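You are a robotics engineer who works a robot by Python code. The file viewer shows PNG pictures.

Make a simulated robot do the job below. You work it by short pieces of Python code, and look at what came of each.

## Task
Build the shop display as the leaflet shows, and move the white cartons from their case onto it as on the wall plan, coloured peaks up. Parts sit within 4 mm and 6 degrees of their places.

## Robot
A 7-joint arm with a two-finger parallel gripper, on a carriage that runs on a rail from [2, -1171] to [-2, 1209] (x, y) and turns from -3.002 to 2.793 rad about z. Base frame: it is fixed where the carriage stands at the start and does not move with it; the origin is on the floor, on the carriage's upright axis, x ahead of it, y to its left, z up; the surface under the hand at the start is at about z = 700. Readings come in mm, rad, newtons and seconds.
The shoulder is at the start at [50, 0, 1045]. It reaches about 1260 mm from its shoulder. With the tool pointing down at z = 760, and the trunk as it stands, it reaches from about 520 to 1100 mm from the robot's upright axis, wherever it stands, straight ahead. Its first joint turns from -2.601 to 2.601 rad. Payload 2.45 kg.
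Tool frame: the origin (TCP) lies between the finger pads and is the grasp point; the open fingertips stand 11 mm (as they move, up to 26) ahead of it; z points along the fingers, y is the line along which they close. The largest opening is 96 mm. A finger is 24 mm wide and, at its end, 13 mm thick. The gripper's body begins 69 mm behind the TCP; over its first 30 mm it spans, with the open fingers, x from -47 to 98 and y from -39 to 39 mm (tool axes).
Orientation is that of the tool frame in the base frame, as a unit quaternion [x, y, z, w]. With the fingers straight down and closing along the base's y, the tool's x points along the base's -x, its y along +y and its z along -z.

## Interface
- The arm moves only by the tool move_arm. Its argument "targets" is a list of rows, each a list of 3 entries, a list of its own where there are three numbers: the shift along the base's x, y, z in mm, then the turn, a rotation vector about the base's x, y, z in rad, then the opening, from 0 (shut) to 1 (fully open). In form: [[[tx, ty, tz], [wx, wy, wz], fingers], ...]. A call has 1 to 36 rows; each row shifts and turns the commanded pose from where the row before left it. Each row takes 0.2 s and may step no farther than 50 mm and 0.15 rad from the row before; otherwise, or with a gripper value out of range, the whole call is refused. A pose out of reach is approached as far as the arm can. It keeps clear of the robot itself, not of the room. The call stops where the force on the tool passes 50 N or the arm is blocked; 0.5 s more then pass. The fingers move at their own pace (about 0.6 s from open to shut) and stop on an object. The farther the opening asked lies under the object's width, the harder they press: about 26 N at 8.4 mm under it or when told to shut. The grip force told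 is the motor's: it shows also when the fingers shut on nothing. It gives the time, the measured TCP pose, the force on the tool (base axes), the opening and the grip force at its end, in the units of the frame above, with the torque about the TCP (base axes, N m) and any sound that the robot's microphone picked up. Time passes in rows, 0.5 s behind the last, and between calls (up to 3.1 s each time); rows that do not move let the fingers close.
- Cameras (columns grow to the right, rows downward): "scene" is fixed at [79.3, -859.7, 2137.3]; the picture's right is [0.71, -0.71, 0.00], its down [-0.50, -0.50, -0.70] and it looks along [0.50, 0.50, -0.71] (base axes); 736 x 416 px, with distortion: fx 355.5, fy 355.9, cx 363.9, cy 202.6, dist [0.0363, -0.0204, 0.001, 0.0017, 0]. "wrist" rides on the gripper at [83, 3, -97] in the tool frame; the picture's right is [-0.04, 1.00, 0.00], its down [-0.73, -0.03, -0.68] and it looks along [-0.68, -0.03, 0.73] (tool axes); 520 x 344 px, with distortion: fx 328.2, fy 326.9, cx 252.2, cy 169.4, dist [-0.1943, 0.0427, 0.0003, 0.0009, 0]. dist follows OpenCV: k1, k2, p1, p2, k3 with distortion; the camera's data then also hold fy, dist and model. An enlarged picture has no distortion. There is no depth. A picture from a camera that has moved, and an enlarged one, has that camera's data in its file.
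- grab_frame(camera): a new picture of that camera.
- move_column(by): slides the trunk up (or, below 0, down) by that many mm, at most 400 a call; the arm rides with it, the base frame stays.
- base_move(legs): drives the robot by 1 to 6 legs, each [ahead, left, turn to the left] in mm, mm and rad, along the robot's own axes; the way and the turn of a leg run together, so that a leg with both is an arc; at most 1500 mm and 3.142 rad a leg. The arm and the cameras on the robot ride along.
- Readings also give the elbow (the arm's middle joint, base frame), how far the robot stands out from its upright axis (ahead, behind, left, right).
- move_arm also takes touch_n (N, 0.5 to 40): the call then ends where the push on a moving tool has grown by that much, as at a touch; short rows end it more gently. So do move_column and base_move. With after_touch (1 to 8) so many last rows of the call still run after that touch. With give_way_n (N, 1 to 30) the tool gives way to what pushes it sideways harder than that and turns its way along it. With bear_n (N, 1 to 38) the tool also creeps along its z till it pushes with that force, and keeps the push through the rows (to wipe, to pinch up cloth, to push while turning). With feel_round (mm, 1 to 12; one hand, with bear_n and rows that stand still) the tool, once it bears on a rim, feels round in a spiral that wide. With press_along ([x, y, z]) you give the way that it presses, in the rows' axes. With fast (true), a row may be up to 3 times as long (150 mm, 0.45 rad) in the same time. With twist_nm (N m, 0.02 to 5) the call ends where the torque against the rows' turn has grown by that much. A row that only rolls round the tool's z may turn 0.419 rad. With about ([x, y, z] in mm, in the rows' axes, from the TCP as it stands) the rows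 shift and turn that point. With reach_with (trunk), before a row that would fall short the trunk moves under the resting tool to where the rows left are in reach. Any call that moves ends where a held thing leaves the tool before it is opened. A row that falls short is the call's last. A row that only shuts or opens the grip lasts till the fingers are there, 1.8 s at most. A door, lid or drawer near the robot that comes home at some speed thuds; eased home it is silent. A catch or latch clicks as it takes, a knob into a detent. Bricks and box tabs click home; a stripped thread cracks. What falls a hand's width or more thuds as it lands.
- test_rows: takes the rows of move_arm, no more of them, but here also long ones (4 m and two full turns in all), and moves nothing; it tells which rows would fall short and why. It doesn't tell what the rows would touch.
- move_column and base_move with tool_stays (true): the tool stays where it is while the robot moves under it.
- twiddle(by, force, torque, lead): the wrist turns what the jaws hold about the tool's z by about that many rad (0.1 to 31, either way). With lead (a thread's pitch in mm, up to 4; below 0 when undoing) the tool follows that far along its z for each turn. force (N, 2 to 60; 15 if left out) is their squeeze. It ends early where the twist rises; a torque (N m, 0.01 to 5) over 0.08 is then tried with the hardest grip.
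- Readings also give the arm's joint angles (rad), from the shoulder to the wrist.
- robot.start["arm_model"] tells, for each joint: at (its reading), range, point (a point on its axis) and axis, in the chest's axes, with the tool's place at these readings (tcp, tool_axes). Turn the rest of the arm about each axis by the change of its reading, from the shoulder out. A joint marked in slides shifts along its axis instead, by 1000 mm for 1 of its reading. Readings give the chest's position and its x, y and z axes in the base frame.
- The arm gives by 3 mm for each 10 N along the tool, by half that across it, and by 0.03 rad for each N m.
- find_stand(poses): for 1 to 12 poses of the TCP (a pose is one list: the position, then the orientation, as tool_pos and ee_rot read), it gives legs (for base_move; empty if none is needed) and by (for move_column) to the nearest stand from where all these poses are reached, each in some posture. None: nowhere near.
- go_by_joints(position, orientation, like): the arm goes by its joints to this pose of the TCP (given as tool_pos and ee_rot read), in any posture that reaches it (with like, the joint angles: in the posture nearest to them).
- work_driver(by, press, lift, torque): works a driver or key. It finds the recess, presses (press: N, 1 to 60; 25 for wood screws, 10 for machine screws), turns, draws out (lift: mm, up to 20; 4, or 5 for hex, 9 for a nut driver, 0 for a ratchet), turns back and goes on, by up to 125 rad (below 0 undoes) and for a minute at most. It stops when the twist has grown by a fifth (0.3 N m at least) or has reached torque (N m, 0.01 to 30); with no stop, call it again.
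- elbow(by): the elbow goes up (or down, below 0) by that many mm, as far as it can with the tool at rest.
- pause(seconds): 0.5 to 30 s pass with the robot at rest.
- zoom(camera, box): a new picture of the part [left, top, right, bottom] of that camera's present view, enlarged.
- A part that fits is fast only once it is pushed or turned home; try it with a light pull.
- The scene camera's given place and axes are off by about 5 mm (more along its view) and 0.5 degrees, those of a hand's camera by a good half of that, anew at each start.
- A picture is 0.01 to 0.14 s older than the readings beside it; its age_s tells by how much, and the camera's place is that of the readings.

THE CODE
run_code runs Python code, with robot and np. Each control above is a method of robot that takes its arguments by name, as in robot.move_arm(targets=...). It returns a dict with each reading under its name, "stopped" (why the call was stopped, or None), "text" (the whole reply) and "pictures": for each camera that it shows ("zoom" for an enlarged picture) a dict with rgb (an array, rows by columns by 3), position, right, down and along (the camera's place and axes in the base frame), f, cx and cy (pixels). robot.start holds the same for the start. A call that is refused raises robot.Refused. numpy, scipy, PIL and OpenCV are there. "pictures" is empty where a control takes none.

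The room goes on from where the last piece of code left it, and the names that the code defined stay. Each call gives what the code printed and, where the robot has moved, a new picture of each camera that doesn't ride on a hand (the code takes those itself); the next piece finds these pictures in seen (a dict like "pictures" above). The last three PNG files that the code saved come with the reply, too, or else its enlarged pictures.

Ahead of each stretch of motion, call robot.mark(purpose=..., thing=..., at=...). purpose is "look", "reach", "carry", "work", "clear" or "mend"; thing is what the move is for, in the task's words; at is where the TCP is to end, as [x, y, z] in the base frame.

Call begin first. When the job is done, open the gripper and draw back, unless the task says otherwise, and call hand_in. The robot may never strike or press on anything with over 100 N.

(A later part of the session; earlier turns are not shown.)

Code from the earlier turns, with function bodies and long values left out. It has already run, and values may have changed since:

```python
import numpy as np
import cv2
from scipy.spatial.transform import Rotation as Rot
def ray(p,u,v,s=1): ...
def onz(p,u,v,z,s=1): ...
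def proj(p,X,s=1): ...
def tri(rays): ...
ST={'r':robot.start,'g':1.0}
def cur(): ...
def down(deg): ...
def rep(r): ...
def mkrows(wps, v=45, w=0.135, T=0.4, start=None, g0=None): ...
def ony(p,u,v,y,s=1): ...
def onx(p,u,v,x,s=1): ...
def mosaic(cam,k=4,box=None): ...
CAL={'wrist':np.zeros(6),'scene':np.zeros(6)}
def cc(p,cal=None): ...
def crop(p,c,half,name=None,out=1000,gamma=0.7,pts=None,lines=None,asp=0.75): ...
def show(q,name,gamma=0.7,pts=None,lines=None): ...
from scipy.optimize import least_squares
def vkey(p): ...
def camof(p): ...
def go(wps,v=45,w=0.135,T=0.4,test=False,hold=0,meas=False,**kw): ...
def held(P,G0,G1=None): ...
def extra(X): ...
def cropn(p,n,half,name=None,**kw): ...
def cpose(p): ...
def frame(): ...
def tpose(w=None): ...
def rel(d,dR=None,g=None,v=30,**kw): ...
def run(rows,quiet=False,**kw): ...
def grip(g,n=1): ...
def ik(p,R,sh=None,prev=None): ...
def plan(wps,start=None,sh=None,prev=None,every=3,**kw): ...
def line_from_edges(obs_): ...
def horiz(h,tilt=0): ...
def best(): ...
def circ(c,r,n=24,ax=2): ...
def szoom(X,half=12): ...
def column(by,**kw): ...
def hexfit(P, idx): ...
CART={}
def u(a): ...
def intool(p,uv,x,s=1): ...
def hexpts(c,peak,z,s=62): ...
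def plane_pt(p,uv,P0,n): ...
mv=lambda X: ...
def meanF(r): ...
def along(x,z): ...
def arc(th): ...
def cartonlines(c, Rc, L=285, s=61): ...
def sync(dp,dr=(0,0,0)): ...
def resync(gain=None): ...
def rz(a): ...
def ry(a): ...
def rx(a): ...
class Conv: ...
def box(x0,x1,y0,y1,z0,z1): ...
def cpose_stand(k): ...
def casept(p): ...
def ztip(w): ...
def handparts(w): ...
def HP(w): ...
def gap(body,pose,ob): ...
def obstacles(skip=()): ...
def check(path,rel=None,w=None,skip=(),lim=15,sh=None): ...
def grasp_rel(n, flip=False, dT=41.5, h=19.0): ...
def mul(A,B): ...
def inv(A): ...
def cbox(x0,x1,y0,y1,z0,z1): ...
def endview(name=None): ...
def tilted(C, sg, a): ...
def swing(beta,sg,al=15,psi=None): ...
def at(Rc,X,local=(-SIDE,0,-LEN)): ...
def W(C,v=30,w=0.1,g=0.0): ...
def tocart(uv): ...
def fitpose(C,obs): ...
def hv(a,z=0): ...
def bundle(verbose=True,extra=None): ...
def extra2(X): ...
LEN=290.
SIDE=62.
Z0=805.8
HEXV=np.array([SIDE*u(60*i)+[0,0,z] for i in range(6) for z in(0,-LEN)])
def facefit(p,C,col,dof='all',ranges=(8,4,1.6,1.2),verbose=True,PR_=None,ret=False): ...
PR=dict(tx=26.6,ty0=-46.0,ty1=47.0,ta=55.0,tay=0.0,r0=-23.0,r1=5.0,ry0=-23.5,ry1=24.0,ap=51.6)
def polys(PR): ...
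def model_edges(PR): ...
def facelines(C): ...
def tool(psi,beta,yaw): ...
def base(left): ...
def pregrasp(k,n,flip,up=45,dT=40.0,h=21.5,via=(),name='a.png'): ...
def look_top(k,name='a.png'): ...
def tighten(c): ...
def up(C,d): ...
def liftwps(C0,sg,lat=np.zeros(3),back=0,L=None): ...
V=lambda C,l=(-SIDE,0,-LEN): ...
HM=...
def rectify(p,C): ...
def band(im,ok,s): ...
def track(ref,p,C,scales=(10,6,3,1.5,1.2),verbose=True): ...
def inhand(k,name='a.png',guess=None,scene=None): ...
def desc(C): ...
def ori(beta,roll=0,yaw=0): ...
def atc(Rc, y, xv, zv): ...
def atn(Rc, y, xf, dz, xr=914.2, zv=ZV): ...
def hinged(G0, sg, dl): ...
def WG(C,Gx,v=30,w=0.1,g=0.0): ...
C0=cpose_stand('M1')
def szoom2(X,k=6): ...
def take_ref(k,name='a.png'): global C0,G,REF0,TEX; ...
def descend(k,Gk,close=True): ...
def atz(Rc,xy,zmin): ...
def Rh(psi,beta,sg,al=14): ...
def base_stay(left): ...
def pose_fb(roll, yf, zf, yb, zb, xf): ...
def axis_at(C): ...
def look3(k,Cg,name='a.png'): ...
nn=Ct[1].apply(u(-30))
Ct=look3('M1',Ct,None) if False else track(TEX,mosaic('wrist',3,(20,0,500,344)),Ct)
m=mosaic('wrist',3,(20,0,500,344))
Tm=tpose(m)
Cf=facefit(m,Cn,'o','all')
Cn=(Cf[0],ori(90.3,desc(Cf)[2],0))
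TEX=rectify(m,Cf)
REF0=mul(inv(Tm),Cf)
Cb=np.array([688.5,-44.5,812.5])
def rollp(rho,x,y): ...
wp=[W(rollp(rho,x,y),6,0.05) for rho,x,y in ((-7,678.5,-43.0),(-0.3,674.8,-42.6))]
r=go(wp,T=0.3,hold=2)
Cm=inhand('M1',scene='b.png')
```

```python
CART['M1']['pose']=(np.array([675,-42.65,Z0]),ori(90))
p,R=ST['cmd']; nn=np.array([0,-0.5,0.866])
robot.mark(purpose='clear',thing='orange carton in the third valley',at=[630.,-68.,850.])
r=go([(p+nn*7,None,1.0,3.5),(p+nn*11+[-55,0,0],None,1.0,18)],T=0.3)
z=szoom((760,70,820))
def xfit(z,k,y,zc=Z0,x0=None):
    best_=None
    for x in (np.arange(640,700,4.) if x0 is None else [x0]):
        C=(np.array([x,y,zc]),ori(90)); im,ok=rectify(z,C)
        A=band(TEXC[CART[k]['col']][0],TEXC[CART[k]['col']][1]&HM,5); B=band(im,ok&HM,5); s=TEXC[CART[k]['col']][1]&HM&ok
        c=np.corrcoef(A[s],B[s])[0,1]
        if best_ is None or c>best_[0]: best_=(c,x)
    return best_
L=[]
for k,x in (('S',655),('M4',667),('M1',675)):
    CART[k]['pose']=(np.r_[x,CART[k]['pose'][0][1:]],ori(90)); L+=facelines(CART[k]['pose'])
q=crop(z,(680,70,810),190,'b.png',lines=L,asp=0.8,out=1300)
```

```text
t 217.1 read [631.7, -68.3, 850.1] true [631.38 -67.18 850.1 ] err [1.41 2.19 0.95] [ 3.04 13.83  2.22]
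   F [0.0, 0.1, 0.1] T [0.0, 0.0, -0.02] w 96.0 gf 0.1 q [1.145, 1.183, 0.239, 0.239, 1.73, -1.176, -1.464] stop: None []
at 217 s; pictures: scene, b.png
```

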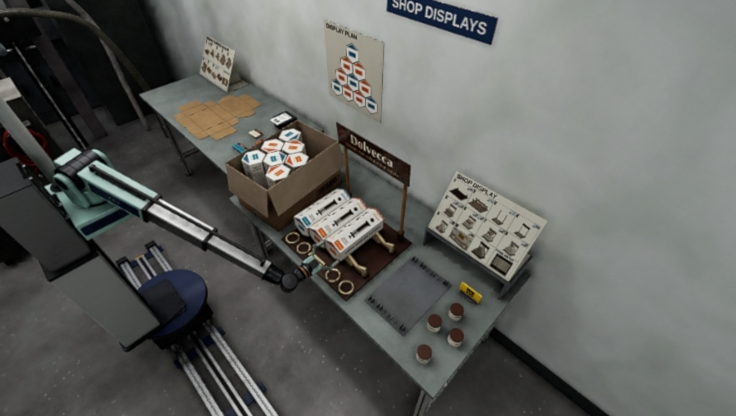

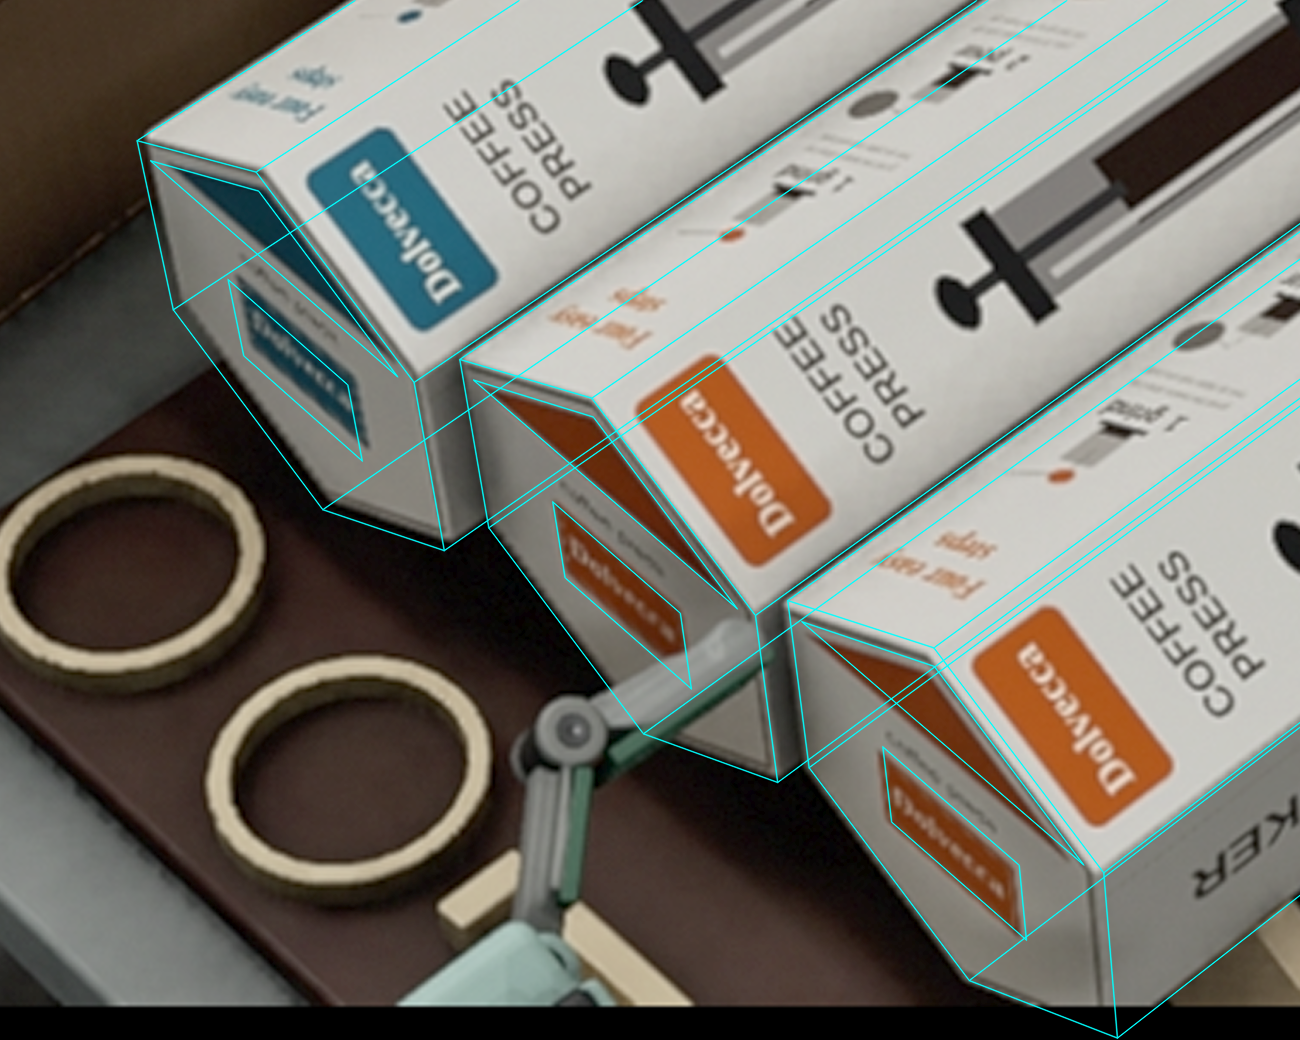

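```python
CART['S']['pose']=(np.array([657.5,175.95,Z0]),ori(90)); CART['M4']['pose']=(np.array([667.3,66.65,Z0]),ori(90)); CART['M1']['pose']=(np.array([674.3,-42.65,Z0]),ori(90))
RH=ori(90)*grasp_rel(-90,True)[1]; print(RH.as_matrix())
resync(0.4)
robot.mark(purpose='mend',thing='orange carton in the second valley, pushed back flush',at=[648.5,66.6,806.])
wp=[(np.array([625,0,825]),RH*Rot.from_rotvec([0,0,0]),0.42,22,0.12),(np.array([632,66.65,Z0]),RH,0.42,20)]
Q=plan(wp,every=0); res=check(ST['path'],lim=12)
r=go(wp)
def seeface(k,name='a.png',dof='all'):
    m=mosaic('wrist',3,(20,0,500,344)); C=CART[k]['pose']
    Cq=facefit(m,C,CART[k]['col'],'flat'); Cx_=facefit(m,Cq,CART[k]['col'],'all',ranges=(3,1.6,1.2)); desc(Cx_)
    Tm=tpose(m); print('tool',Tm[0],'face - tool',Cx_[0]-Tm[0])
    cropn(m,(0,0),0.8,name,out=900,asp=0.7,gamma=0.7,lines=facelines(Cx_)[:3]); return Cx_,Tm
Cq,Tm=seeface('M4')
```

```text
[[ 0.  0.  1.]
 [ 1.  0.  0.]
 [-0.  1. -0.]]
resync [1.57 1.63 0.94] [ 2.76 13.39  1.25]
rows 15 min [  1.06   1.08 847.93   1.74  -1.18  -1.47] max [  1.14   1.18 939.55   1.83  -1.12  -0.51] step [ 0.01  0.01 11.07  0.01  0.01  0.11]
close: [(9.7, 15, ('fingm', 'M4')), (9.7, 15, ('fingp', 'M4'))]
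t 220.5 read [633.5, 68.2, 807.8] true [632.39  68.15 805.73] err [ 0.39  1.5  -0.07] [ 4.41 -0.48  5.26]
   F [1.1, 0.6, 0.1] T [0.0, -0.02, 0.0] w 39.9 gf 0.2 q [1.066, 1.079, 0.194, 0.194, 1.829, -1.126, -0.545] stop: None []
facefit n 87 hex 37 med err 0.19
facefit n 90 hex 40 med err 0.13
  face [668.06  65.86 803.92] yaw -1.7 beta 90.2 roll -0.2 far vertex [958.16  57.59 742.93] near vertex [668.28  66.08 741.92]
tool [632.39  68.15 805.73] face - tool [35.68 -2.29 -1.81]
at 220 s; pictures: scene, a.png
```

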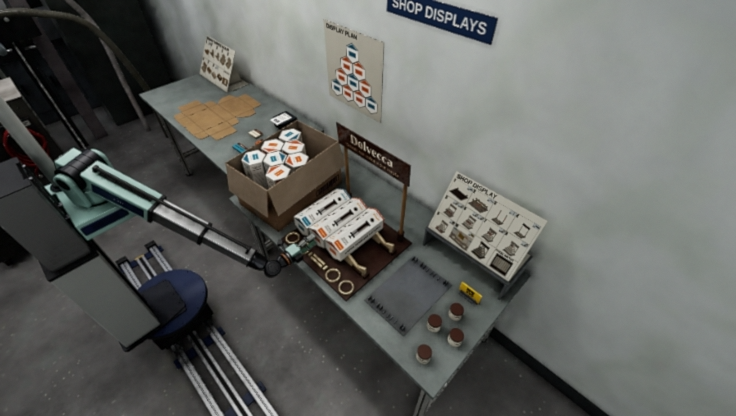

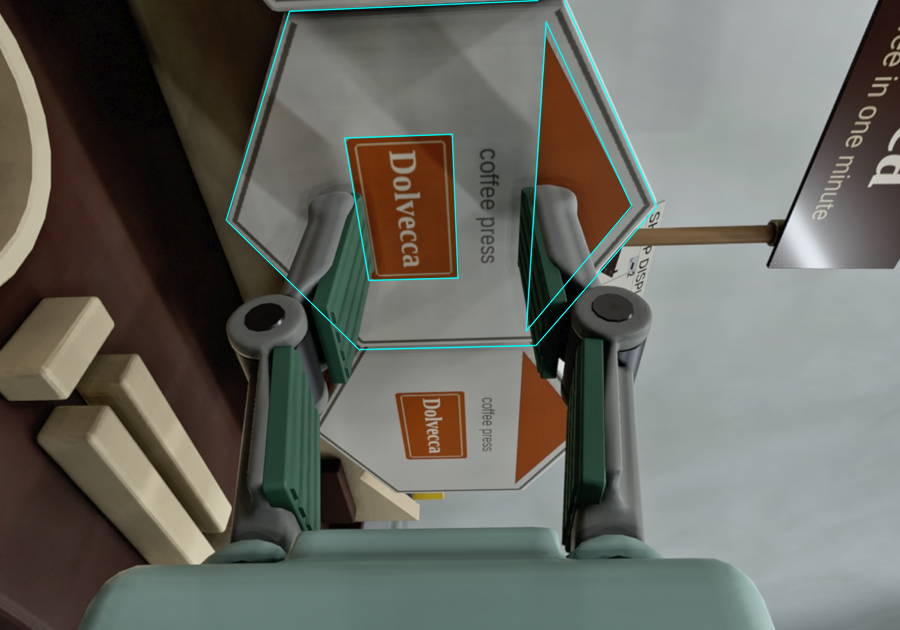

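```python
SLOTPICS=[mosaic('wrist',3,(0,100,260,344))]
r=rel([16.3,0,0],v=5,T=0.3)
Cq,Tm=seeface('M4',None); print(Cq[0][0]-Tm[0][0])
CART['M4']['pose']=(np.array([Cq[0][0],66.65,Z0]),ori(90))
robot.mark(purpose='mend',thing='blue carton in the first valley, pushed back flush',at=[648.5,176.,806.])
p,R=ST['cmd']
wp=[(np.array([623,80,Z0]),RH,0.42,18),(np.array([620,165,Z0]),RH,0.42,28),(np.array([623,175.95,Z0]),RH,0.42,20)]
Q=plan(wp,every=0); res=check(ST['path'][2:],lim=12)
r=go(wp)
Cq,Tm=seeface('S')
crop(szoom((760,70,820)),(680,70,810),190,'b.png',lines=sum([facelines(CART[k]['pose'])[:3] for k in ('S','M4','M1')],[]),asp=0.8)
```

```text
t 221.9 read [648.7, 67.8, 807.3] true [646.8   69.01 805.82] err [-1.5   2.36  0.02] [ 5.89 -1.4   5.02]
   F [-1.7, 0.9, 0.3] T [0.01, -0.04, -0.06] w 39.9 gf 0.1 q [1.049, 1.084, 0.197, 0.197, 1.836, -1.11, -0.545] stop: None []
facefit n 57 hex 21 med err 0.07
facefit n 84 hex 37 med err 0.11
  face [672.34  66.3  804.03] yaw -2.6 beta 89.9 roll -0.4 far vertex [961.95  53.32 741.58] near vertex [672.26  66.69 742.03]
tool [646.8   69.01 805.82] face - tool [25.55 -2.71 -1.79]
25.54618005618852
rows 8 min [  0.99   1.02 763.12   1.84  -1.12  -0.64] max [  1.05   1.08 855.15   1.91  -1.08  -0.55] step [ 0.02  0.01 19.02  0.02  0.01  0.02]
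close: [(8.9, 6, ('fingm', 'S')), (8.9, 6, ('fingp', 'S')), (11.4, 0, ('fingm', 'M4')), (11.4, 0, ('fingp', 'M4'))]
t 224.0 read [624.7, 178.3, 807.7] true [624.06 177.89 805.25] err [ 1.06  1.94 -0.55] [ 4.49 -1.11  5.74]
   F [0.3, -0.5, 1.1] T [0.0, 0.01, -0.01] w 39.9 gf 0.0 q [0.995, 1.018, 0.15, 0.152, 1.904, -1.084, -0.632] stop: None []
facefit n 87 hex 38 med err 0.22
facefit n 83 hex 34 med err 0.09
  face [657.64 174.06 804.09] yaw -1.6 beta 90.2 roll -0.2 far vertex [947.78 166.18 743.25] near vertex [657.9  174.31 742.09]
tool [624.06 177.89 805.25] face - tool [33.58 -3.82 -1.16]
at 224 s; pictures: scene, a.png, b.png
```

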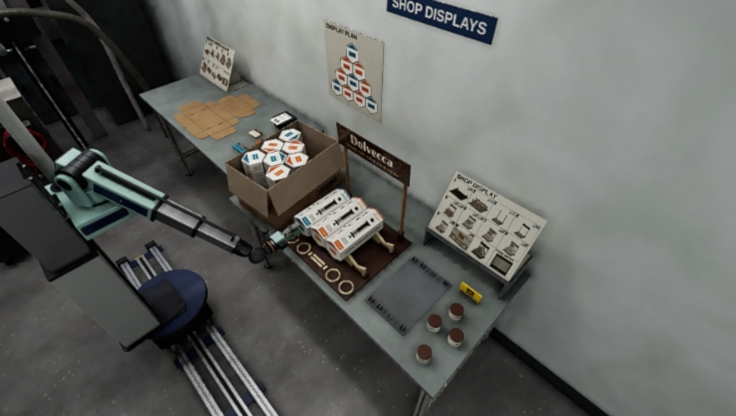

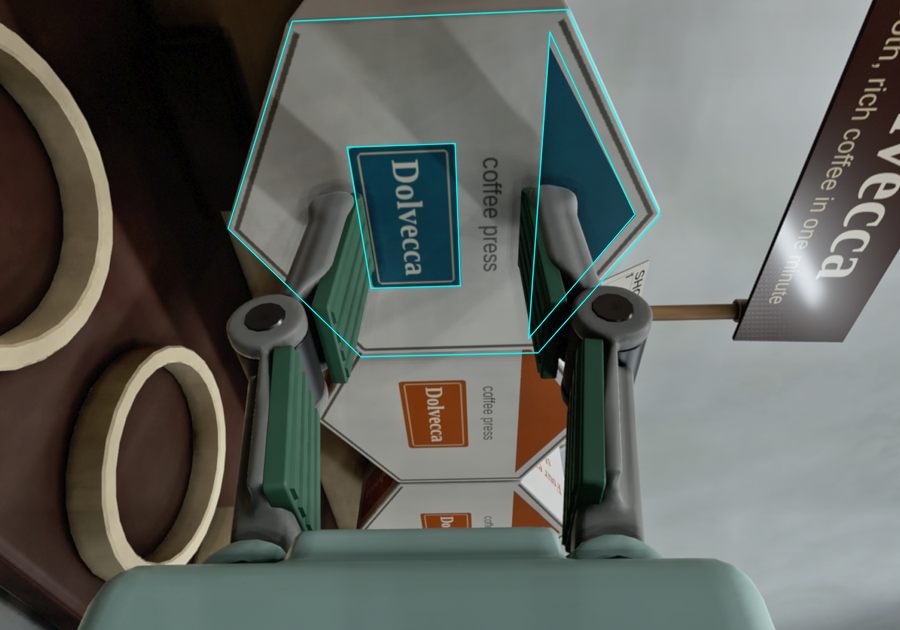

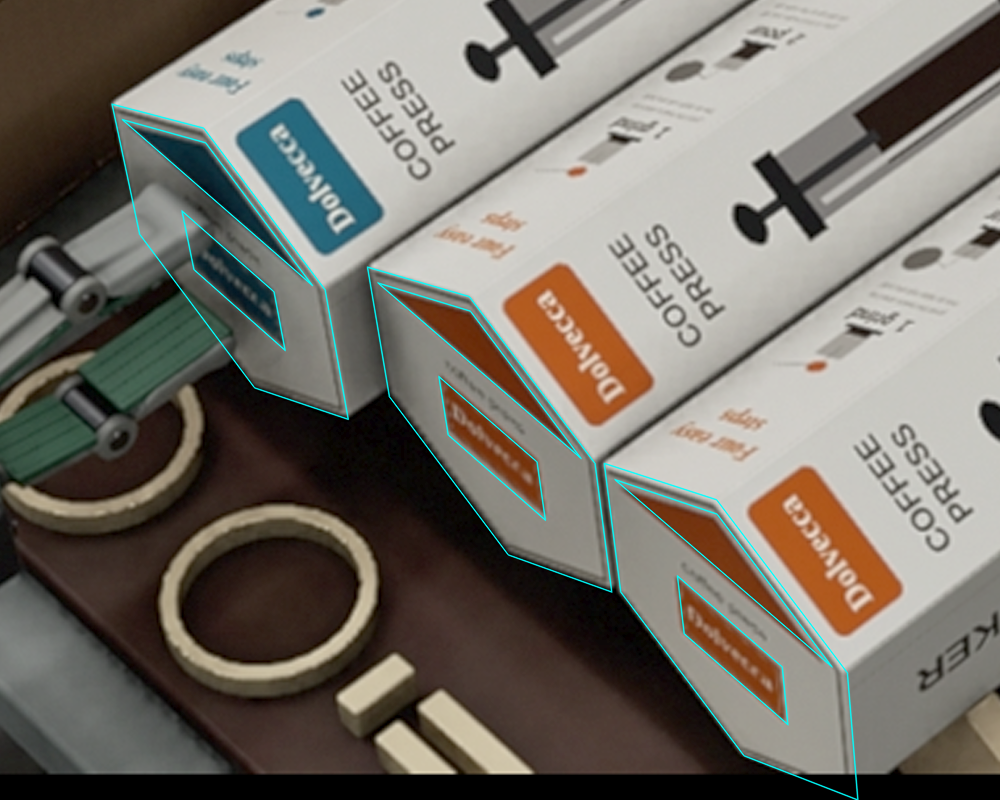

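```python
CART['M4']['pose']=(np.array([672.8,66.65,Z0]),ori(90))
r=rel([26.0,-1.5,0],v=6,T=0.3)
CART['S']['pose']=(np.array([673.5,175.95,Z0]),ori(90))
Cq,Tm=seeface('S',None)
crop(szoom((760,70,820)),(680,70,810),190,'b.png',lines=sum([facelines(CART[k]['pose'])[:3] for k in ('S','M4','M1')],[]),asp=0.8)
```

```text
t 225.6 read [649.8, 176.6, 807.0] true [648.77 177.37 805.25] err [-0.23  2.92 -0.55] [ 5.51 -1.7   5.61]
   F [-1.9, 0.4, 0.7] T [0.01, -0.03, -0.01] w 39.9 gf 0.2 q [0.963, 1.028, 0.157, 0.159, 1.918, -1.056, -0.63] stop: None []
facefit n 84 hex 36 med err 0.30
facefit n 83 hex 36 med err 0.10
  face [674.25 174.27 803.95] yaw -2.8 beta 89.8 roll -0.3 far vertex [963.67 160.28 740.82] near vertex [674.03 174.65 741.95]
tool [648.77 177.37 805.25] face - tool [25.48 -3.1  -1.3 ]
at 226 s; pictures: scene, b.png
```

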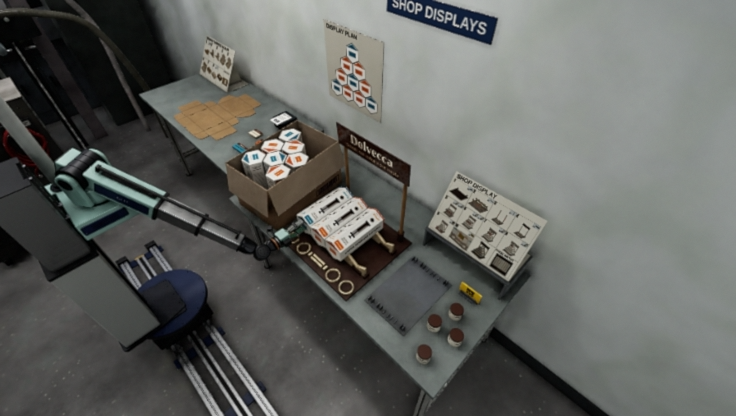

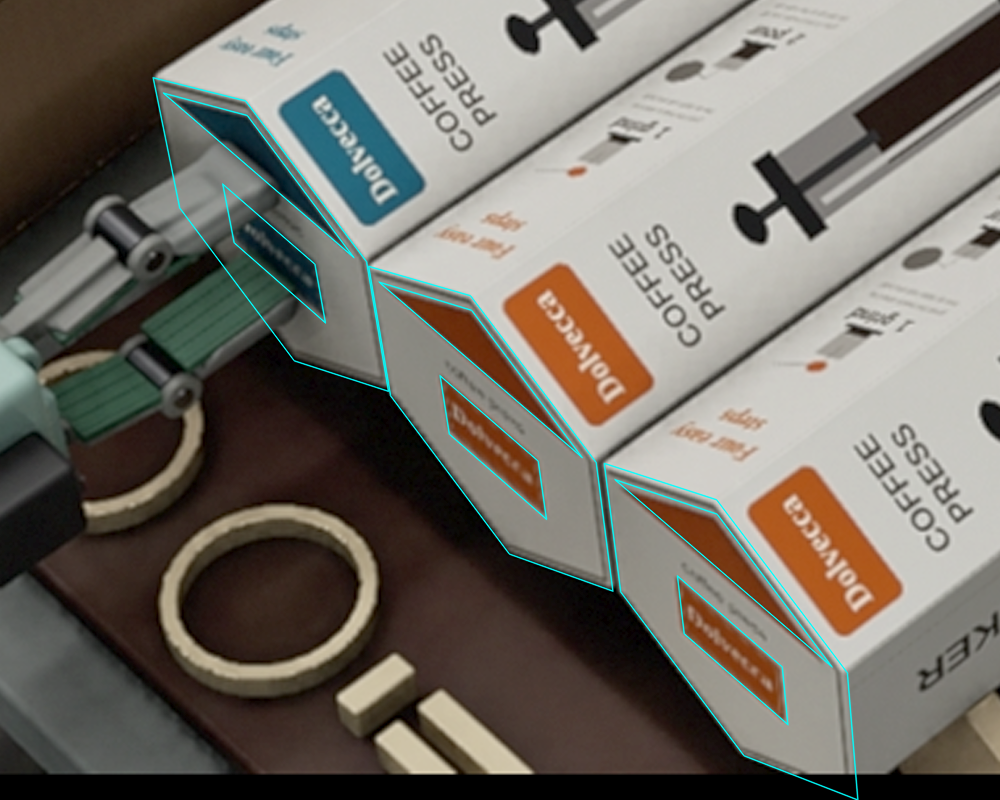

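```python
CART['S']['pose']=(np.array([674.2,175.95,Z0]),ori(90))
for k in CART:
    if 'pose' not in CART[k]: CART[k]['top']=993.5
CART['L3']['c']=CART['L3']['c']+[1,0]
resync(0.5)
G=grasp_rel(90,False,39.5,20.5); T=mul(cpose_stand('L3'),G); print(T[0])
robot.mark(purpose='reach',thing='blue carton in the case',at=list(map(float,T[0])))
wp=[(np.array([615,172,Z0+8]),RH,0.42,22),(np.array([610,175,960]),tool(0,55,-105),0.8),(np.array([690,260,1085]),tool(0,15,-140),1.0),(T[0]+[-10,-10,95],T[1],1.0),(T[0]+[0,0,42],None,1.0,25)]
Q=plan(wp,every=4); res=check(ST['path'][1:],lim=20)
```

```text
resync [0.28 2.53 0.32] [5.75 0.15 4.8 ]
[981.47 610.57 973.  ]
[649. 176. 806.] [  0.95   1.03 776.15   1.92  -1.06  -0.63]
[614. 173. 852.] [  0.99   1.11 720.46   1.7   -0.97  -0.39]
[615. 180. 963.] [  0.94   1.4  672.24   0.91  -0.95   0.55]
[ 659.  227. 1036.] [  0.76   1.59 692.73   0.35  -1.18   1.39]
[ 726.  304. 1083.] [  0.58   1.68 755.71   0.12  -1.49   1.94]
[ 838.  439. 1076.] [  0.34   1.67 814.3    0.02  -1.55   2.41]
[ 950.  574. 1069.] [  0.16   1.66 911.04  -0.    -1.64   2.83]
[ 981.  611. 1015.] [  0.11   1.6  939.     0.    -1.6    2.92]
[ 981.  611. 1015.] [  0.11   1.6  939.     0.    -1.6    2.92]
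rows 28 min [  0.11   1.03 669.87  -0.    -1.64  -0.63] max [  1.     1.68 939.     1.92  -0.9    2.92] step [ 0.06  0.08 26.66  0.21  0.11  0.24]
close: [(2.9, 27, ('fingm', 'wL')), (4.6, 0, ('fingm', 'S')), (4.6, 0, ('fingp', 'S')), (10.4, 27, ('fingm', 'L3')), (10.4, 27, ('fingp', 'L3'))]
at 226 s; pictures: none, as the robot has not moved
```

```python
wp[-1]=(T[0]+[0,0,48],None,1.0,25)
r=go(wp); resync(0.4)
q=look_top('L3')
```

```text
t 231.6 read [983.8, 609.2, 1021.8] true [ 982.73  610.8  1019.13] err [ 1.26  0.23 -1.87] [-1.87 -0.22 -1.25]
   F [0.4, -0.1, -1.1] T [0.01, -0.02, -0.01] w 93.3 gf 0.0 q [0.124, 1.602, 0.241, 0.241, -0.002, -1.602, 2.92] stop: None []
resync [ 1.8  -0.57 -0.54] [-1.93 -0.16 -1.13]
facefit n 119 hex 50 med err 0.41
facefit n 120 hex 50 med err 0.15
L3 flat [-2.26 -1.35  0.  ] 0.02341581045049749 free z [-3.63 -1.46 -1.23]
at 232 s; pictures: scene, a.png
```

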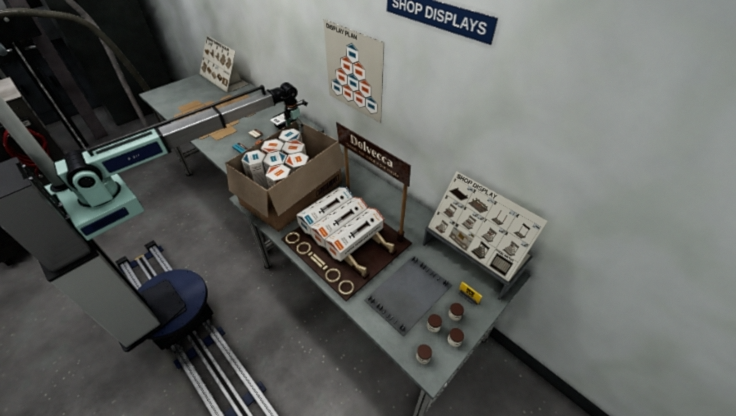

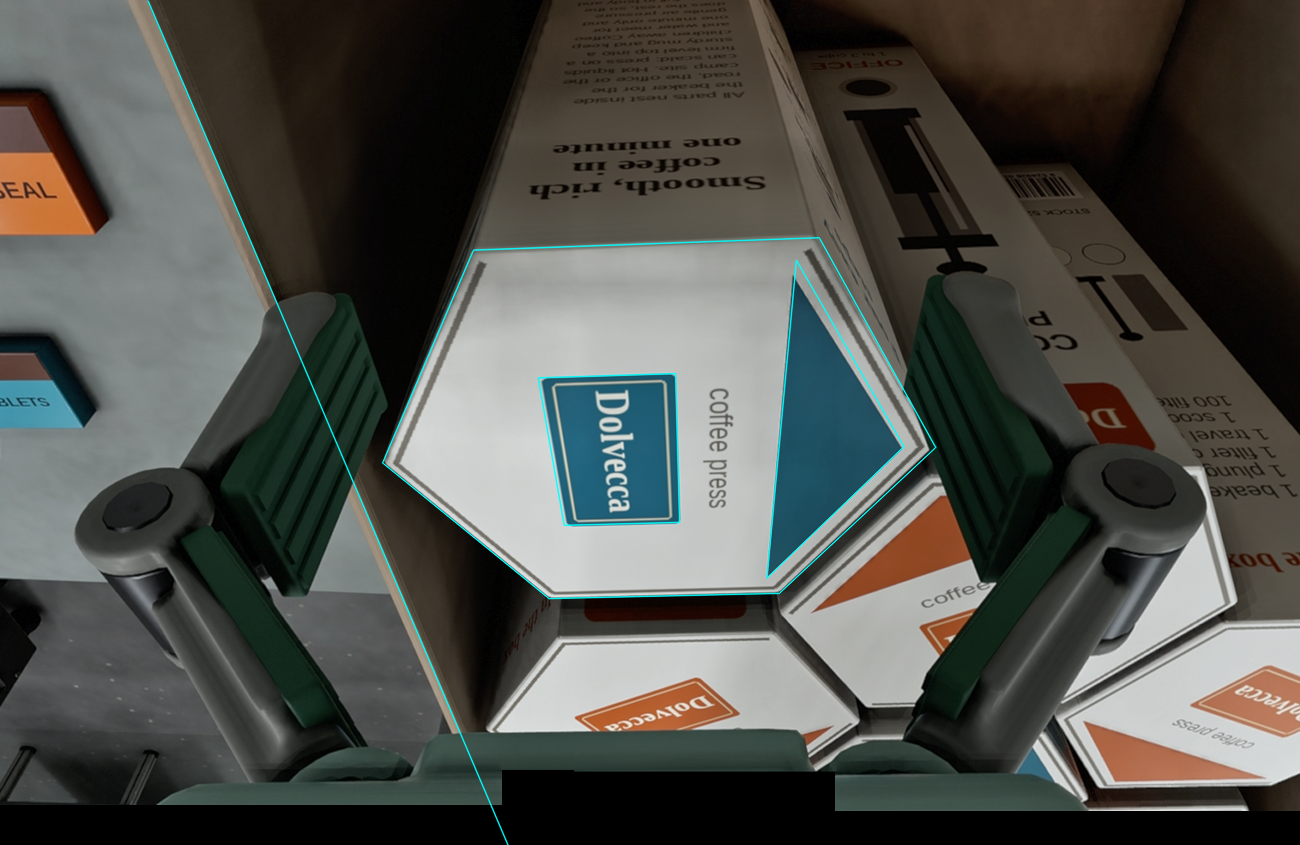

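```python
Tm=tpose(q)
def ontool(uv,x):
    o,d=ray(cc(q),*uv); o=Tm[1].inv().apply(o-Tm[0]); d=Tm[1].inv().apply(d); return o+d*(x-o[0])/d[0]
for nm,uv,x in (('tip back',(266,308),11.5),('tip pad',(352,296),11),('back mid',(225,395),11.5),('back top',(183,468),11.5),('knuckle out',(76,535),14),('knuckle c',(138,505),15),('knuckle front',(140,468),14),('pad top',(246,490),11),
                ('R tip back',(1018,285),11.5),('R back top',(1092,445),11.5),('R knuckle out',(1205,505),14),('R tip pad',(926,278),11)):
    print(nm,ontool(uv,x))
c=np.r_[CART['L3']['c'],0]
for z in (1000,1003):
    print(z,[(onz(cc(q),*uv,z)-c)@u(96.3) for uv in [(146,0),(275,300),(385,555),(440,690)]])
```

```text
tip back [ 11.5  -61.     7.54]
tip pad [ 11.   -47.81  11.03]
back mid [ 11.5  -59.24 -14.33]
back top [ 11.5  -59.09 -28.96]
knuckle out [ 14.   -65.14 -42.07]
knuckle c [ 15.   -58.93 -38.47]
knuckle front [ 14.   -62.58 -31.24]
pad top [ 11.   -49.47 -32.71]
R tip back [11.5  60.94  7.38]
R back top [ 11.5   58.46 -28.97]
R knuckle out [ 14.    65.4  -41.46]
R tip pad [11.   47.36 10.97]
1000 [np.float64(66.9073570494458), np.float64(66.77349336004566), np.float64(66.48997248853618), np.float64(67.19988558139879)]
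1003 [np.float64(65.15225302259475), np.float64(65.02168241865192), np.float64(64.74513624254308), np.float64(65.43758526809614)]
at 232 s; pictures: none, as the robot has not moved
```

```python
CART['L3']['c']=np.array([938.7,604.8]); CART['L3']['top']=992.5
def descend(k,n,flip,h=24,dT=39.3,out=4.0):
    C=cpose_stand(k); T=mul(C,grasp_rel(n,flip,dT,h)); d=T[0]-tpose()[0]; nn=C[1].apply(u(n)); p=ST['cmd'][0]; g=ST['g']
    r=go([(p+[d[0],d[1],-14]+nn*out,T[1],g,9),(p+d+nn*out+[0,0,3],None,g,6),(p+d,None,g,3)],touch_n=6,T=0.3)
    m=mosaic('wrist',3,(20,0,500,344)); Cq=facefit(m,C,CART[k]['col'],'up'); t=mul(inv(Cq),tpose(m))
    print('carton',Cq[0],'tool: along n %.1f side %.1f depth %.1f'%(t[0]@u(n),t[0]@u(n+90),-t[0][2]))
    CART[k].update(c=Cq[0][:2],top=Cq[0][2],peak=float(Cq[1].as_rotvec(degrees=True)[2]))
    cropn(m,(0,0),0.8,'a.png',out=900,asp=0.7,gamma=0.8,lines=facelines(Cq)[:3])
    return r
r=descend('L3',90,False)
```

```text
t 234.4 read [980.7, 607.8, 972.4] true [977.72 608.96 971.81] err [0.49 0.33 1.65] [-2.23 -1.76 -0.55]
   F [1.0, -0.4, 0.3] T [-0.04, -0.01, 0.08] w 94.1 gf 1.0 q [0.127, 1.552, 0.237, 0.239, -0.002, -1.55, 2.916] stop: None []
facefit n 106 hex 36 med err 0.19
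carton [938.24 604.63 993.56] tool: along n 39.7 side -0.1 depth 21.8
at 234 s; pictures: scene, a.png
```

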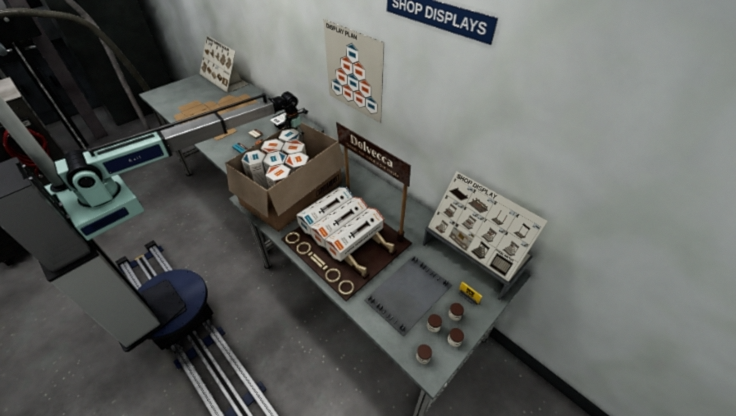

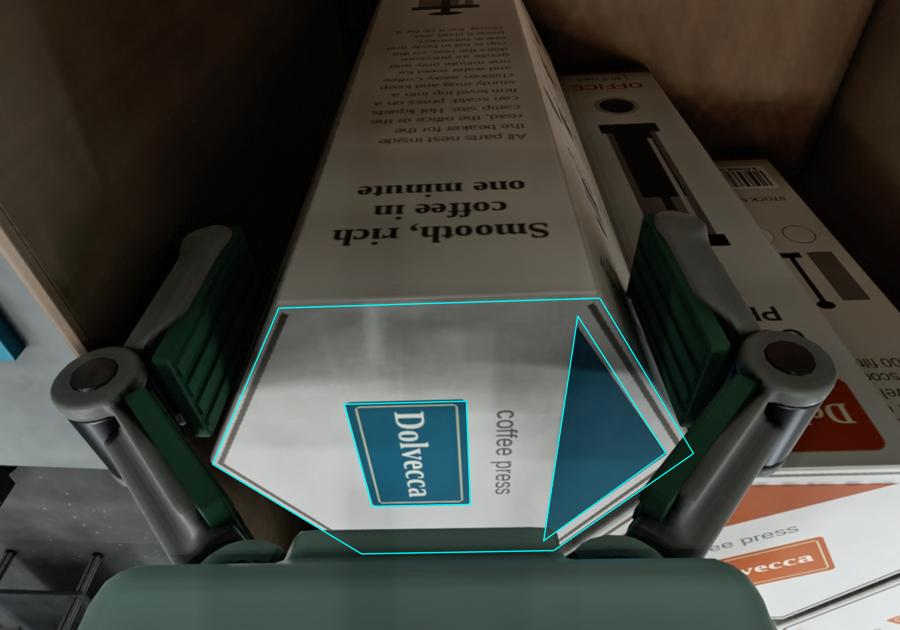

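```python
OCC=[np.array([(595,526),(668,415),(715,360),(1100,330),(1100,900),(-200,900),(-200,330),(160,370),(205,420),(265,526)],float)]
def wshot():
    m=mosaic('wrist',3,(20,0,500,344)); m=dict(m); m['raw']=m['rgb']; im=m['rgb'].copy()
    for P in OCC: cv2.fillPoly(im,[np.round((P-[450,315])/562.5*m['f']+[m['cx'],m['cy']]).astype(np.int32)],(0,0,0))
    m['rgb']=im; return m
def take_ref(k,name='a.png'):
    global TEX,REF0,G,C0
    m=wshot(); Tm=tpose(m)
    Cq=facefit(m,cpose_stand(k),CART[k]['col'],'up')
    TEX=rectify(m,Cq); REF0=mul(inv(Tm),Cq); ST['rel']=REF0
    C0=mul(best(),REF0); C0=(C0[0],Cq[1]); G=mul(inv(C0),ST['cmd'])
    print('carton',Cq[0],Cq[1].as_rotvec(degrees=True)[2],'tool in carton',inv(REF0)[0],'G',G[0])
    cropn(m,(0,0),0.8,name,out=900,asp=0.7,gamma=0.8,lines=facelines(Cq)[:3])
def inhand(k,name='a.png',guess=None,scene=None):
    m=wshot(); Tm=tpose(m)
    Cg=mul(Tm,ST.get('rel') if guess is None else guess)
    Ca=track(TEX,m,Cg)
    if ST['ncc']<0.8:
        best_=(ST['ncc'],Ca)
        for a in (-6,6):
            for b in (-5,5):
                Cb=track(TEX,m,mul(Cg,(np.array([0,a*0.7,0.]),rx(a)*rz(b))),scales=(16,10,6,3,1.5),verbose=False)
                if ST['ncc']>best_[0]: best_=(ST['ncc'],Cb)
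        ST['ncc'],Ca=best_; print('retry ncc',ST['ncc'])
    if ST['ncc']>0.7: ST['rel']=mul(inv(Tm),Ca)
    ST['m']=m
    d=mul(inv(REF0),ST['rel']); C=mul(best(),ST['rel'])
    print('in hand: shift',d[0],'rot',d[1].as_rotvec(degrees=True),'w',ST['r']['gripper_width'],'tool',inv(ST['rel'])[0]); desc(C)
    cropn(dict(m,rgb=m['raw']),(0,0),0.8,name or 'a.png',out=800,asp=0.7,gamma=0.8,lines=facelines(Ca)[:3])
    if scene:
        X=C[0]+C[1].apply([0,0,-145]); crop(szoom(X),X,340,scene,lines=cartonlines(*C,L=LEN,s=SIDE),asp=0.6)
    return C
r=rel([0,0,-3],v=3,T=0.2,touch_n=6)
r=grip(0.0); take_ref('L3')
```

```text
t 235.3 read [979.1, 607.2, 969.7] true [977.42 608.53 969.53] err [ 0.2  -0.1   2.37] [-1.8  -1.54  0.1 ]
   F [1.5, -1.9, 2.1] T [0.01, 0.01, 0.01] w 94.2 gf 2.5 q [0.127, 1.548, 0.237, 0.239, -0.002, -1.548, 2.915] stop: None []
t 236.2 read [979.3, 607.4, 969.8] true [977.63 608.6  969.6 ] err [ 0.41 -0.03  2.44] [-0.27 -0.6   1.01]
   F [1.9, -1.4, 3.9] T [0.03, 0.06, 0.03] w 93.4 gf 23.9 q [0.127, 1.548, 0.237, 0.239, 0.0, -1.548, 2.915] stop: None []
facefit n 82 hex 21 med err 0.13
carton [938.13 604.42 993.5 ] -83.82653817016623 tool in carton [  0.09  39.72 -23.9 ] G [ -0.38  38.93 -25.61]
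at 236 s; pictures: scene, a.png
```

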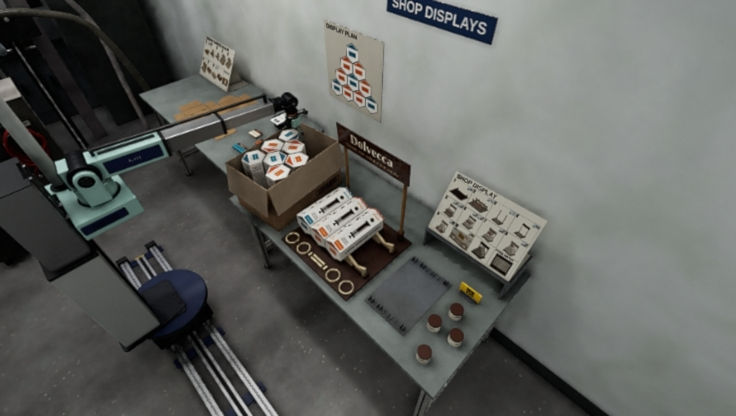

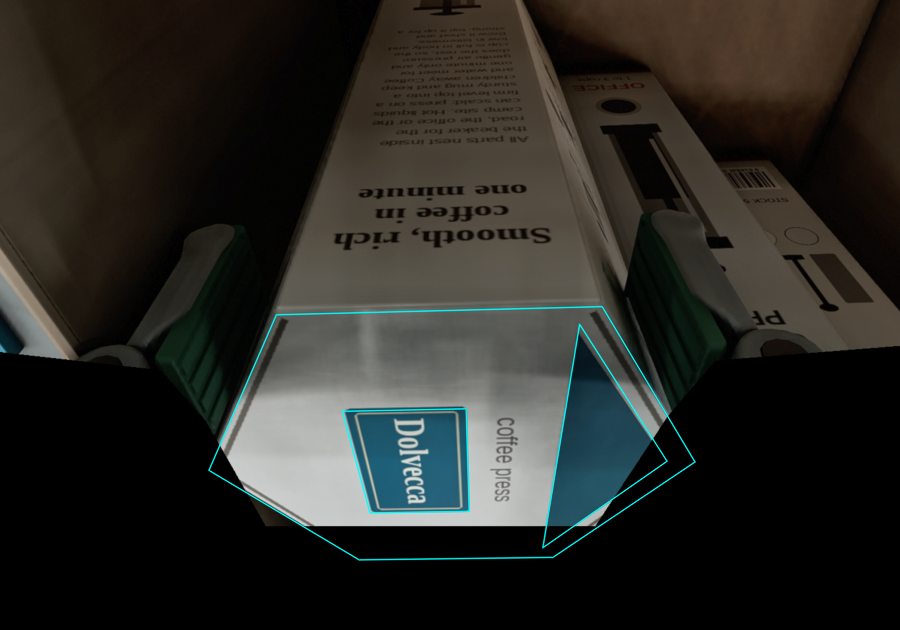

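```python
CAL['wrist']=np.array(CAL['wrist'],float); print(CAL['wrist']); CAL['wrist'][:3]+=1.3*np.array([-0.04,-0.73,-0.68])
take_ref('L3')
sg=1
def leaned(C,sg,th,d=(0,0,0),H=None):
    H=np.array([0,sg*27.,-18.]) if H is None else H; Rt=rx(sg*th); return up(mul(C,(H-Rt.apply(H),Rt)),d)
AL=12.0
Cs=[leaned(C0,sg,th,(0,0,dz)) for th,dz in ((3,5),(7,10),(11,16),(AL,40))]+[leaned(C0,sg,AL,(-2,-3,200)),leaned(C0,sg,AL,(-8,-8,335))]
print((Cs[-1][1].apply(HEXV)+Cs[-1][0])[:,2].min(),Cs[-1][0]+Cs[-1][1].apply([0,0,-145]))
wl=[W(C,v,w_) for C,v,w_ in zip(Cs,(8,10,14,20,30,30),(0.04,0.05,0.05,0.05,0.1,0.1))]
y0=-151.95
wc=[W(atz(Rh(-62,2,sg,AL),(900,450),1026),30),W(atz(Rh(-38,8,sg,AL),(820,280),1022),32),W(atz(Rh(-18,24,sg,AL),(790,60),1000),34),W(atz(Rh(-12,42,sg,AL),(795,-120),930),32),W(at(Rh(-12,56,sg,AL),(925,y0-4,850)),22)]
Q=plan(wl+wc,every=4,T=0.6); res=check(ST['path'],rel=inv(G),w=93,skip=('L3',),lim=20)
desc(at(Rh(-12,56,sg,AL),(925,y0-4,850)))
```

```text
[ 1.83  1.91 -6.46 -0.   -0.   -0.  ]
facefit n 79 hex 21 med err 0.08
carton [937.68 604.23 992.61] -83.85145009790186 tool in carton [ -0.07  40.2  -23.01] G [ -0.54  39.41 -24.72]
1026.0444918079102 [ 956.94  598.77 1179.04]
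[977. 609. 967.] [  0.12   1.54 935.13   0.    -1.54   2.92]
[978. 609. 978.] [  0.12   1.55 912.77   0.02  -1.45   2.91]
[ 978.  608. 1040.] [  0.13   1.62 892.94   0.05  -1.42   2.9 ]
[ 976.  606. 1158.] [  0.13   1.75 904.91   0.05  -1.55   2.91]
[ 971.  601. 1273.] [  0.14   1.87 928.46   0.05  -1.67   2.9 ]
[ 936.  521. 1305.] [  0.24   1.91 920.95   0.1   -1.72   2.6 ]
[ 881.  413. 1305.] [  0.39   1.92 902.79   0.15  -1.74   2.17]
[ 818.  303. 1301.] [  0.54   1.92 888.72   0.19  -1.74   1.74]
[ 775.  180. 1284.] [  0.7    1.89 895.51   0.29  -1.64   1.35]
[ 740.   59. 1253.] [  0.85   1.83 922.34   0.43  -1.53   1.01]
[ 722.  -49. 1192.] [  0.97   1.73 958.67   0.61  -1.39   0.75]
[ 725. -108. 1120.] [  1.02   1.63 982.38   0.78  -1.25   0.55]
[ 738. -132. 1053.] [  1.03   1.54 996.99   0.94  -1.14   0.4 ]
[ 739. -133. 1050.] [  1.04   1.53 998.02   0.95  -1.14   0.39]
rows 49 min [  0.12   1.53 888.22   0.    -1.75   0.39] max [  1.04   1.92 998.02   0.95  -1.14   2.92] step [ 0.04  0.03 11.33  0.05  0.04  0.11]
close: [(-1.2, 4, ('linkm', 'wL')), (-0.3, 49, ('CARTON', 'poleR')), (1.5, 5, ('CARTON', 'M3')), (3.3, 2, ('CARTON', 'wL')), (5.8, 4, ('fingm', 'wL')), (13.0, 6, ('CARTON', 'L2')), (15.4, 8, ('CARTON', 'wF')), (17.0, 26, ('CARTON', 'flapR')), (17.0, 26, ('CARTON', 'wR'))]
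  face [ 717.08 -173.18 1059.31] yaw 2.4 beta 56.8 roll -8.0 far vertex [ 925.73 -155.89  849.29] near vertex [ 683.16 -165.97 1007.91]
at 236 s; pictures: a.png
```

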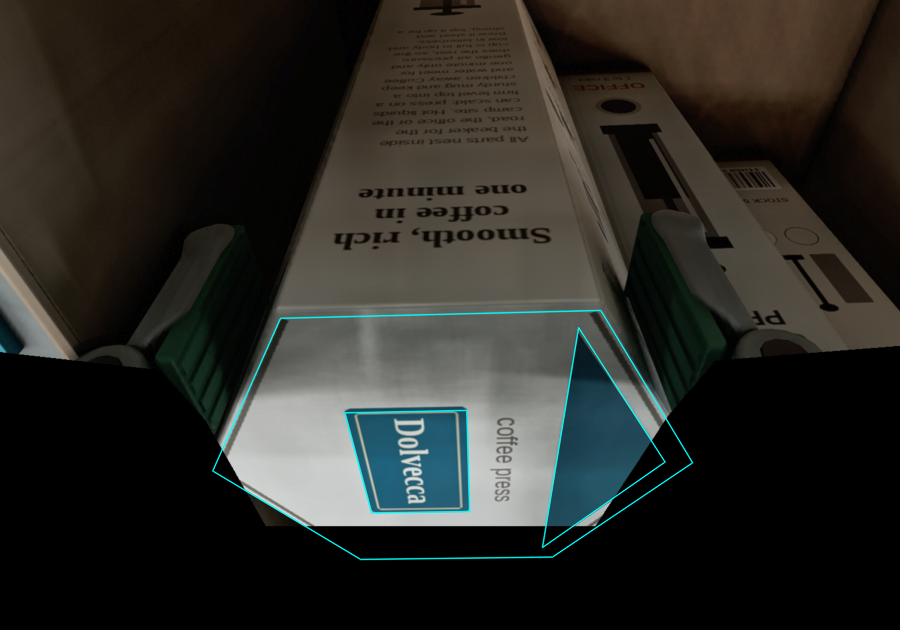

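```python
CAL['wrist'][:3]-=1.3*np.array([-0.04,-0.73,-0.68])
m=wshot(); qq=cropn(dict(m,rgb=m['raw']),(0,0.16),0.46,'a.png',out=1500,asp=0.55,gamma=0.7)
print(PR)
```

```text
{'tx': 27.3, 'ty0': -46.77, 'ty1': 49.22, 'ta': 54.9, 'tay': 0.57, 'r0': -23.4, 'r1': 4.81, 'ry0': -23.36, 'ry1': 23.47, 'ap': 51.6}
at 236 s; pictures: a.png
```

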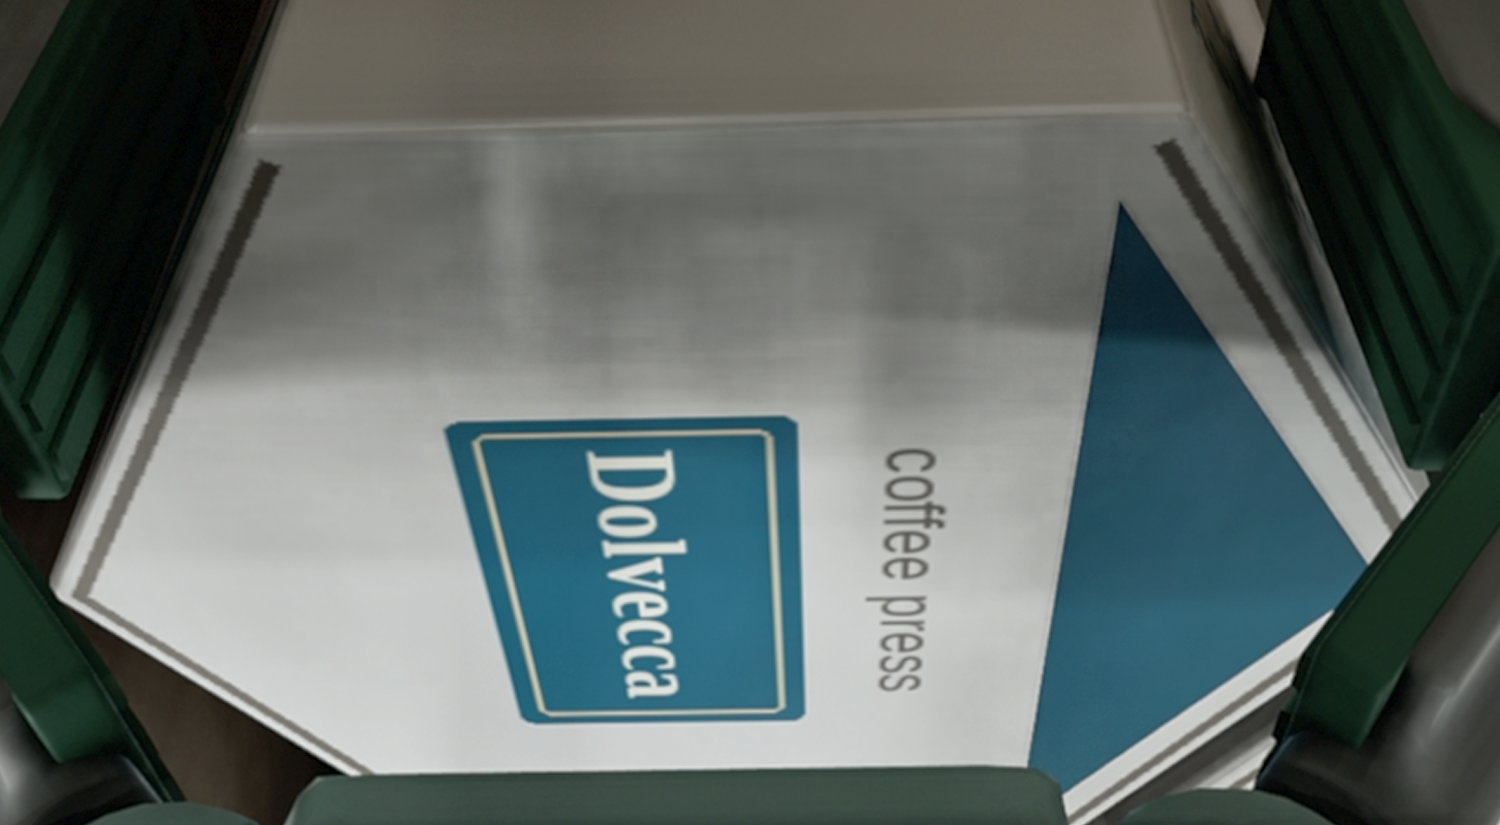

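```python
def fitup(C,obs):
    P=lambda x:(C[0]+x[:3],rz(x[3])*C[1])
    s=least_squares(lambda x:np.concatenate([proj(cc(p),V(P(x),X))[0]-uv for p,X,uv in obs]),np.zeros(4)); print('res',s.fun); return P(s.x)
Cq=fitup(cpose_stand('L3'),[(qq,hv(120),(243,128)),(qq,hv(60),(1190,102)),(qq,hv(180),(46,586))]); print(Cq[0],Cq[1].as_rotvec(degrees=True))
def onface(q,C,uv):
    o,d=ray(cc(q),*uv); o=C[1].inv().apply(o-C[0]); d=C[1].inv().apply(d); return (o-d*o[2]/d[2])[:2]
for uv in [(1120,201),(442,423),(797,415),(805,721),(522,725),(75,596),(270,163),(1165,143)]: print(uv,onface(qq,Cq,uv))
print(mul(inv(Cq),tpose(m))[0])
```

```text
res [-1.08 -0.62  0.33  0.93  0.99 -0.45]
[939.52 604.59 992.83] [  0.     0.   -83.81]
(1120, 201) [27.49 44.89]
(442, 423) [-23.05  22.01]
(797, 415) [ 4.96 22.1 ]
(805, 721) [  4.87 -26.33]
(522, 725) [-23.15 -26.27]
(75, 596) [-60.05  -1.76]
(270, 163) [-29.92  50.43]
(1165, 143) [29.84 50.21]
[  0.12  38.32 -23.23]
at 236 s; pictures: none, as the robot has not moved
```

```python
Cq=(np.array([939.2,604.55,993.0]),Cq[1]); Tm=tpose(m)
TEX=rectify(m,Cq); REF0=mul(inv(Tm),Cq); ST['rel']=REF0
C0=(mul(best(),REF0)[0],Cq[1]); G=mul(inv(C0),ST['cmd']); print(G[0])
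AL=11.5
Cs=[leaned(C0,sg,th,d) for th,d in ((3,(0.5,0,5)),(7,(1.5,0,10)),(10.5,(2.5,0,16)),(AL,(3,0,40)),(AL,(-1,-3,200)),(AL,(-8,-8,337)))]
wl=[W(C,v,w_) for C,v,w_ in zip(Cs,(8,10,14,20,30,30),(0.04,0.05,0.05,0.05,0.1,0.1))]
Q=plan(wl,every=0,T=0.5); res=check(ST['path'],rel=inv(G),w=93,skip=('L3',),lim=10)
robot.mark(purpose='carry',thing='blue carton to the bottom row, fourth valley',at=[698.,-113.,806.])
r=go(wl,T=0.5)
Cm=inhand('L3'); print('zmin',(Cm[1].apply(HEXV)+Cm[0])[:,2].min())
```

```text
[ -0.35  37.86 -25.11]
rows 18 min [  0.12   1.54 897.31   0.    -1.71   2.9 ] max [  0.14   1.91 939.86   0.05  -1.39   2.92] step [0.   0.03 8.96 0.01 0.04 0.  ]
close: [(-1.1, 2, ('linkm', 'wL')), (3.1, 4, ('CARTON', 'M3')), (3.2, 0, ('CARTON', 'wL')), (5.9, 2, ('fingm', 'wL'))]
t 240.2 read [971.9, 601.6, 1306.8] true [ 971.06  601.9  1306.61] err [0.64 1.14 0.14] [ 1.18 -0.43  0.09]
   F [-0.8, 0.0, -4.6] T [-0.05, -0.05, -0.02] w 91.6 gf 24.8 q [0.148, 1.908, 0.241, 0.241, 0.051, -1.71, 2.906] stop: None []
track ncc 0.991 n 16389
in hand: shift [-0.02 -2.74 -2.17] rot [2.24 0.01 0.08] w 91.6 tool [  0.2   40.52 -22.84]
  face [ 926.57  596.73 1319.14] yaw 6.5 beta 13.8 roll -90.3 far vertex [ 988.55  666.22 1037.58] near vertex [ 919.83  658.36 1319.21]
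zmin 1024.6661519440643
at 240 s; pictures: scene, a.png
```

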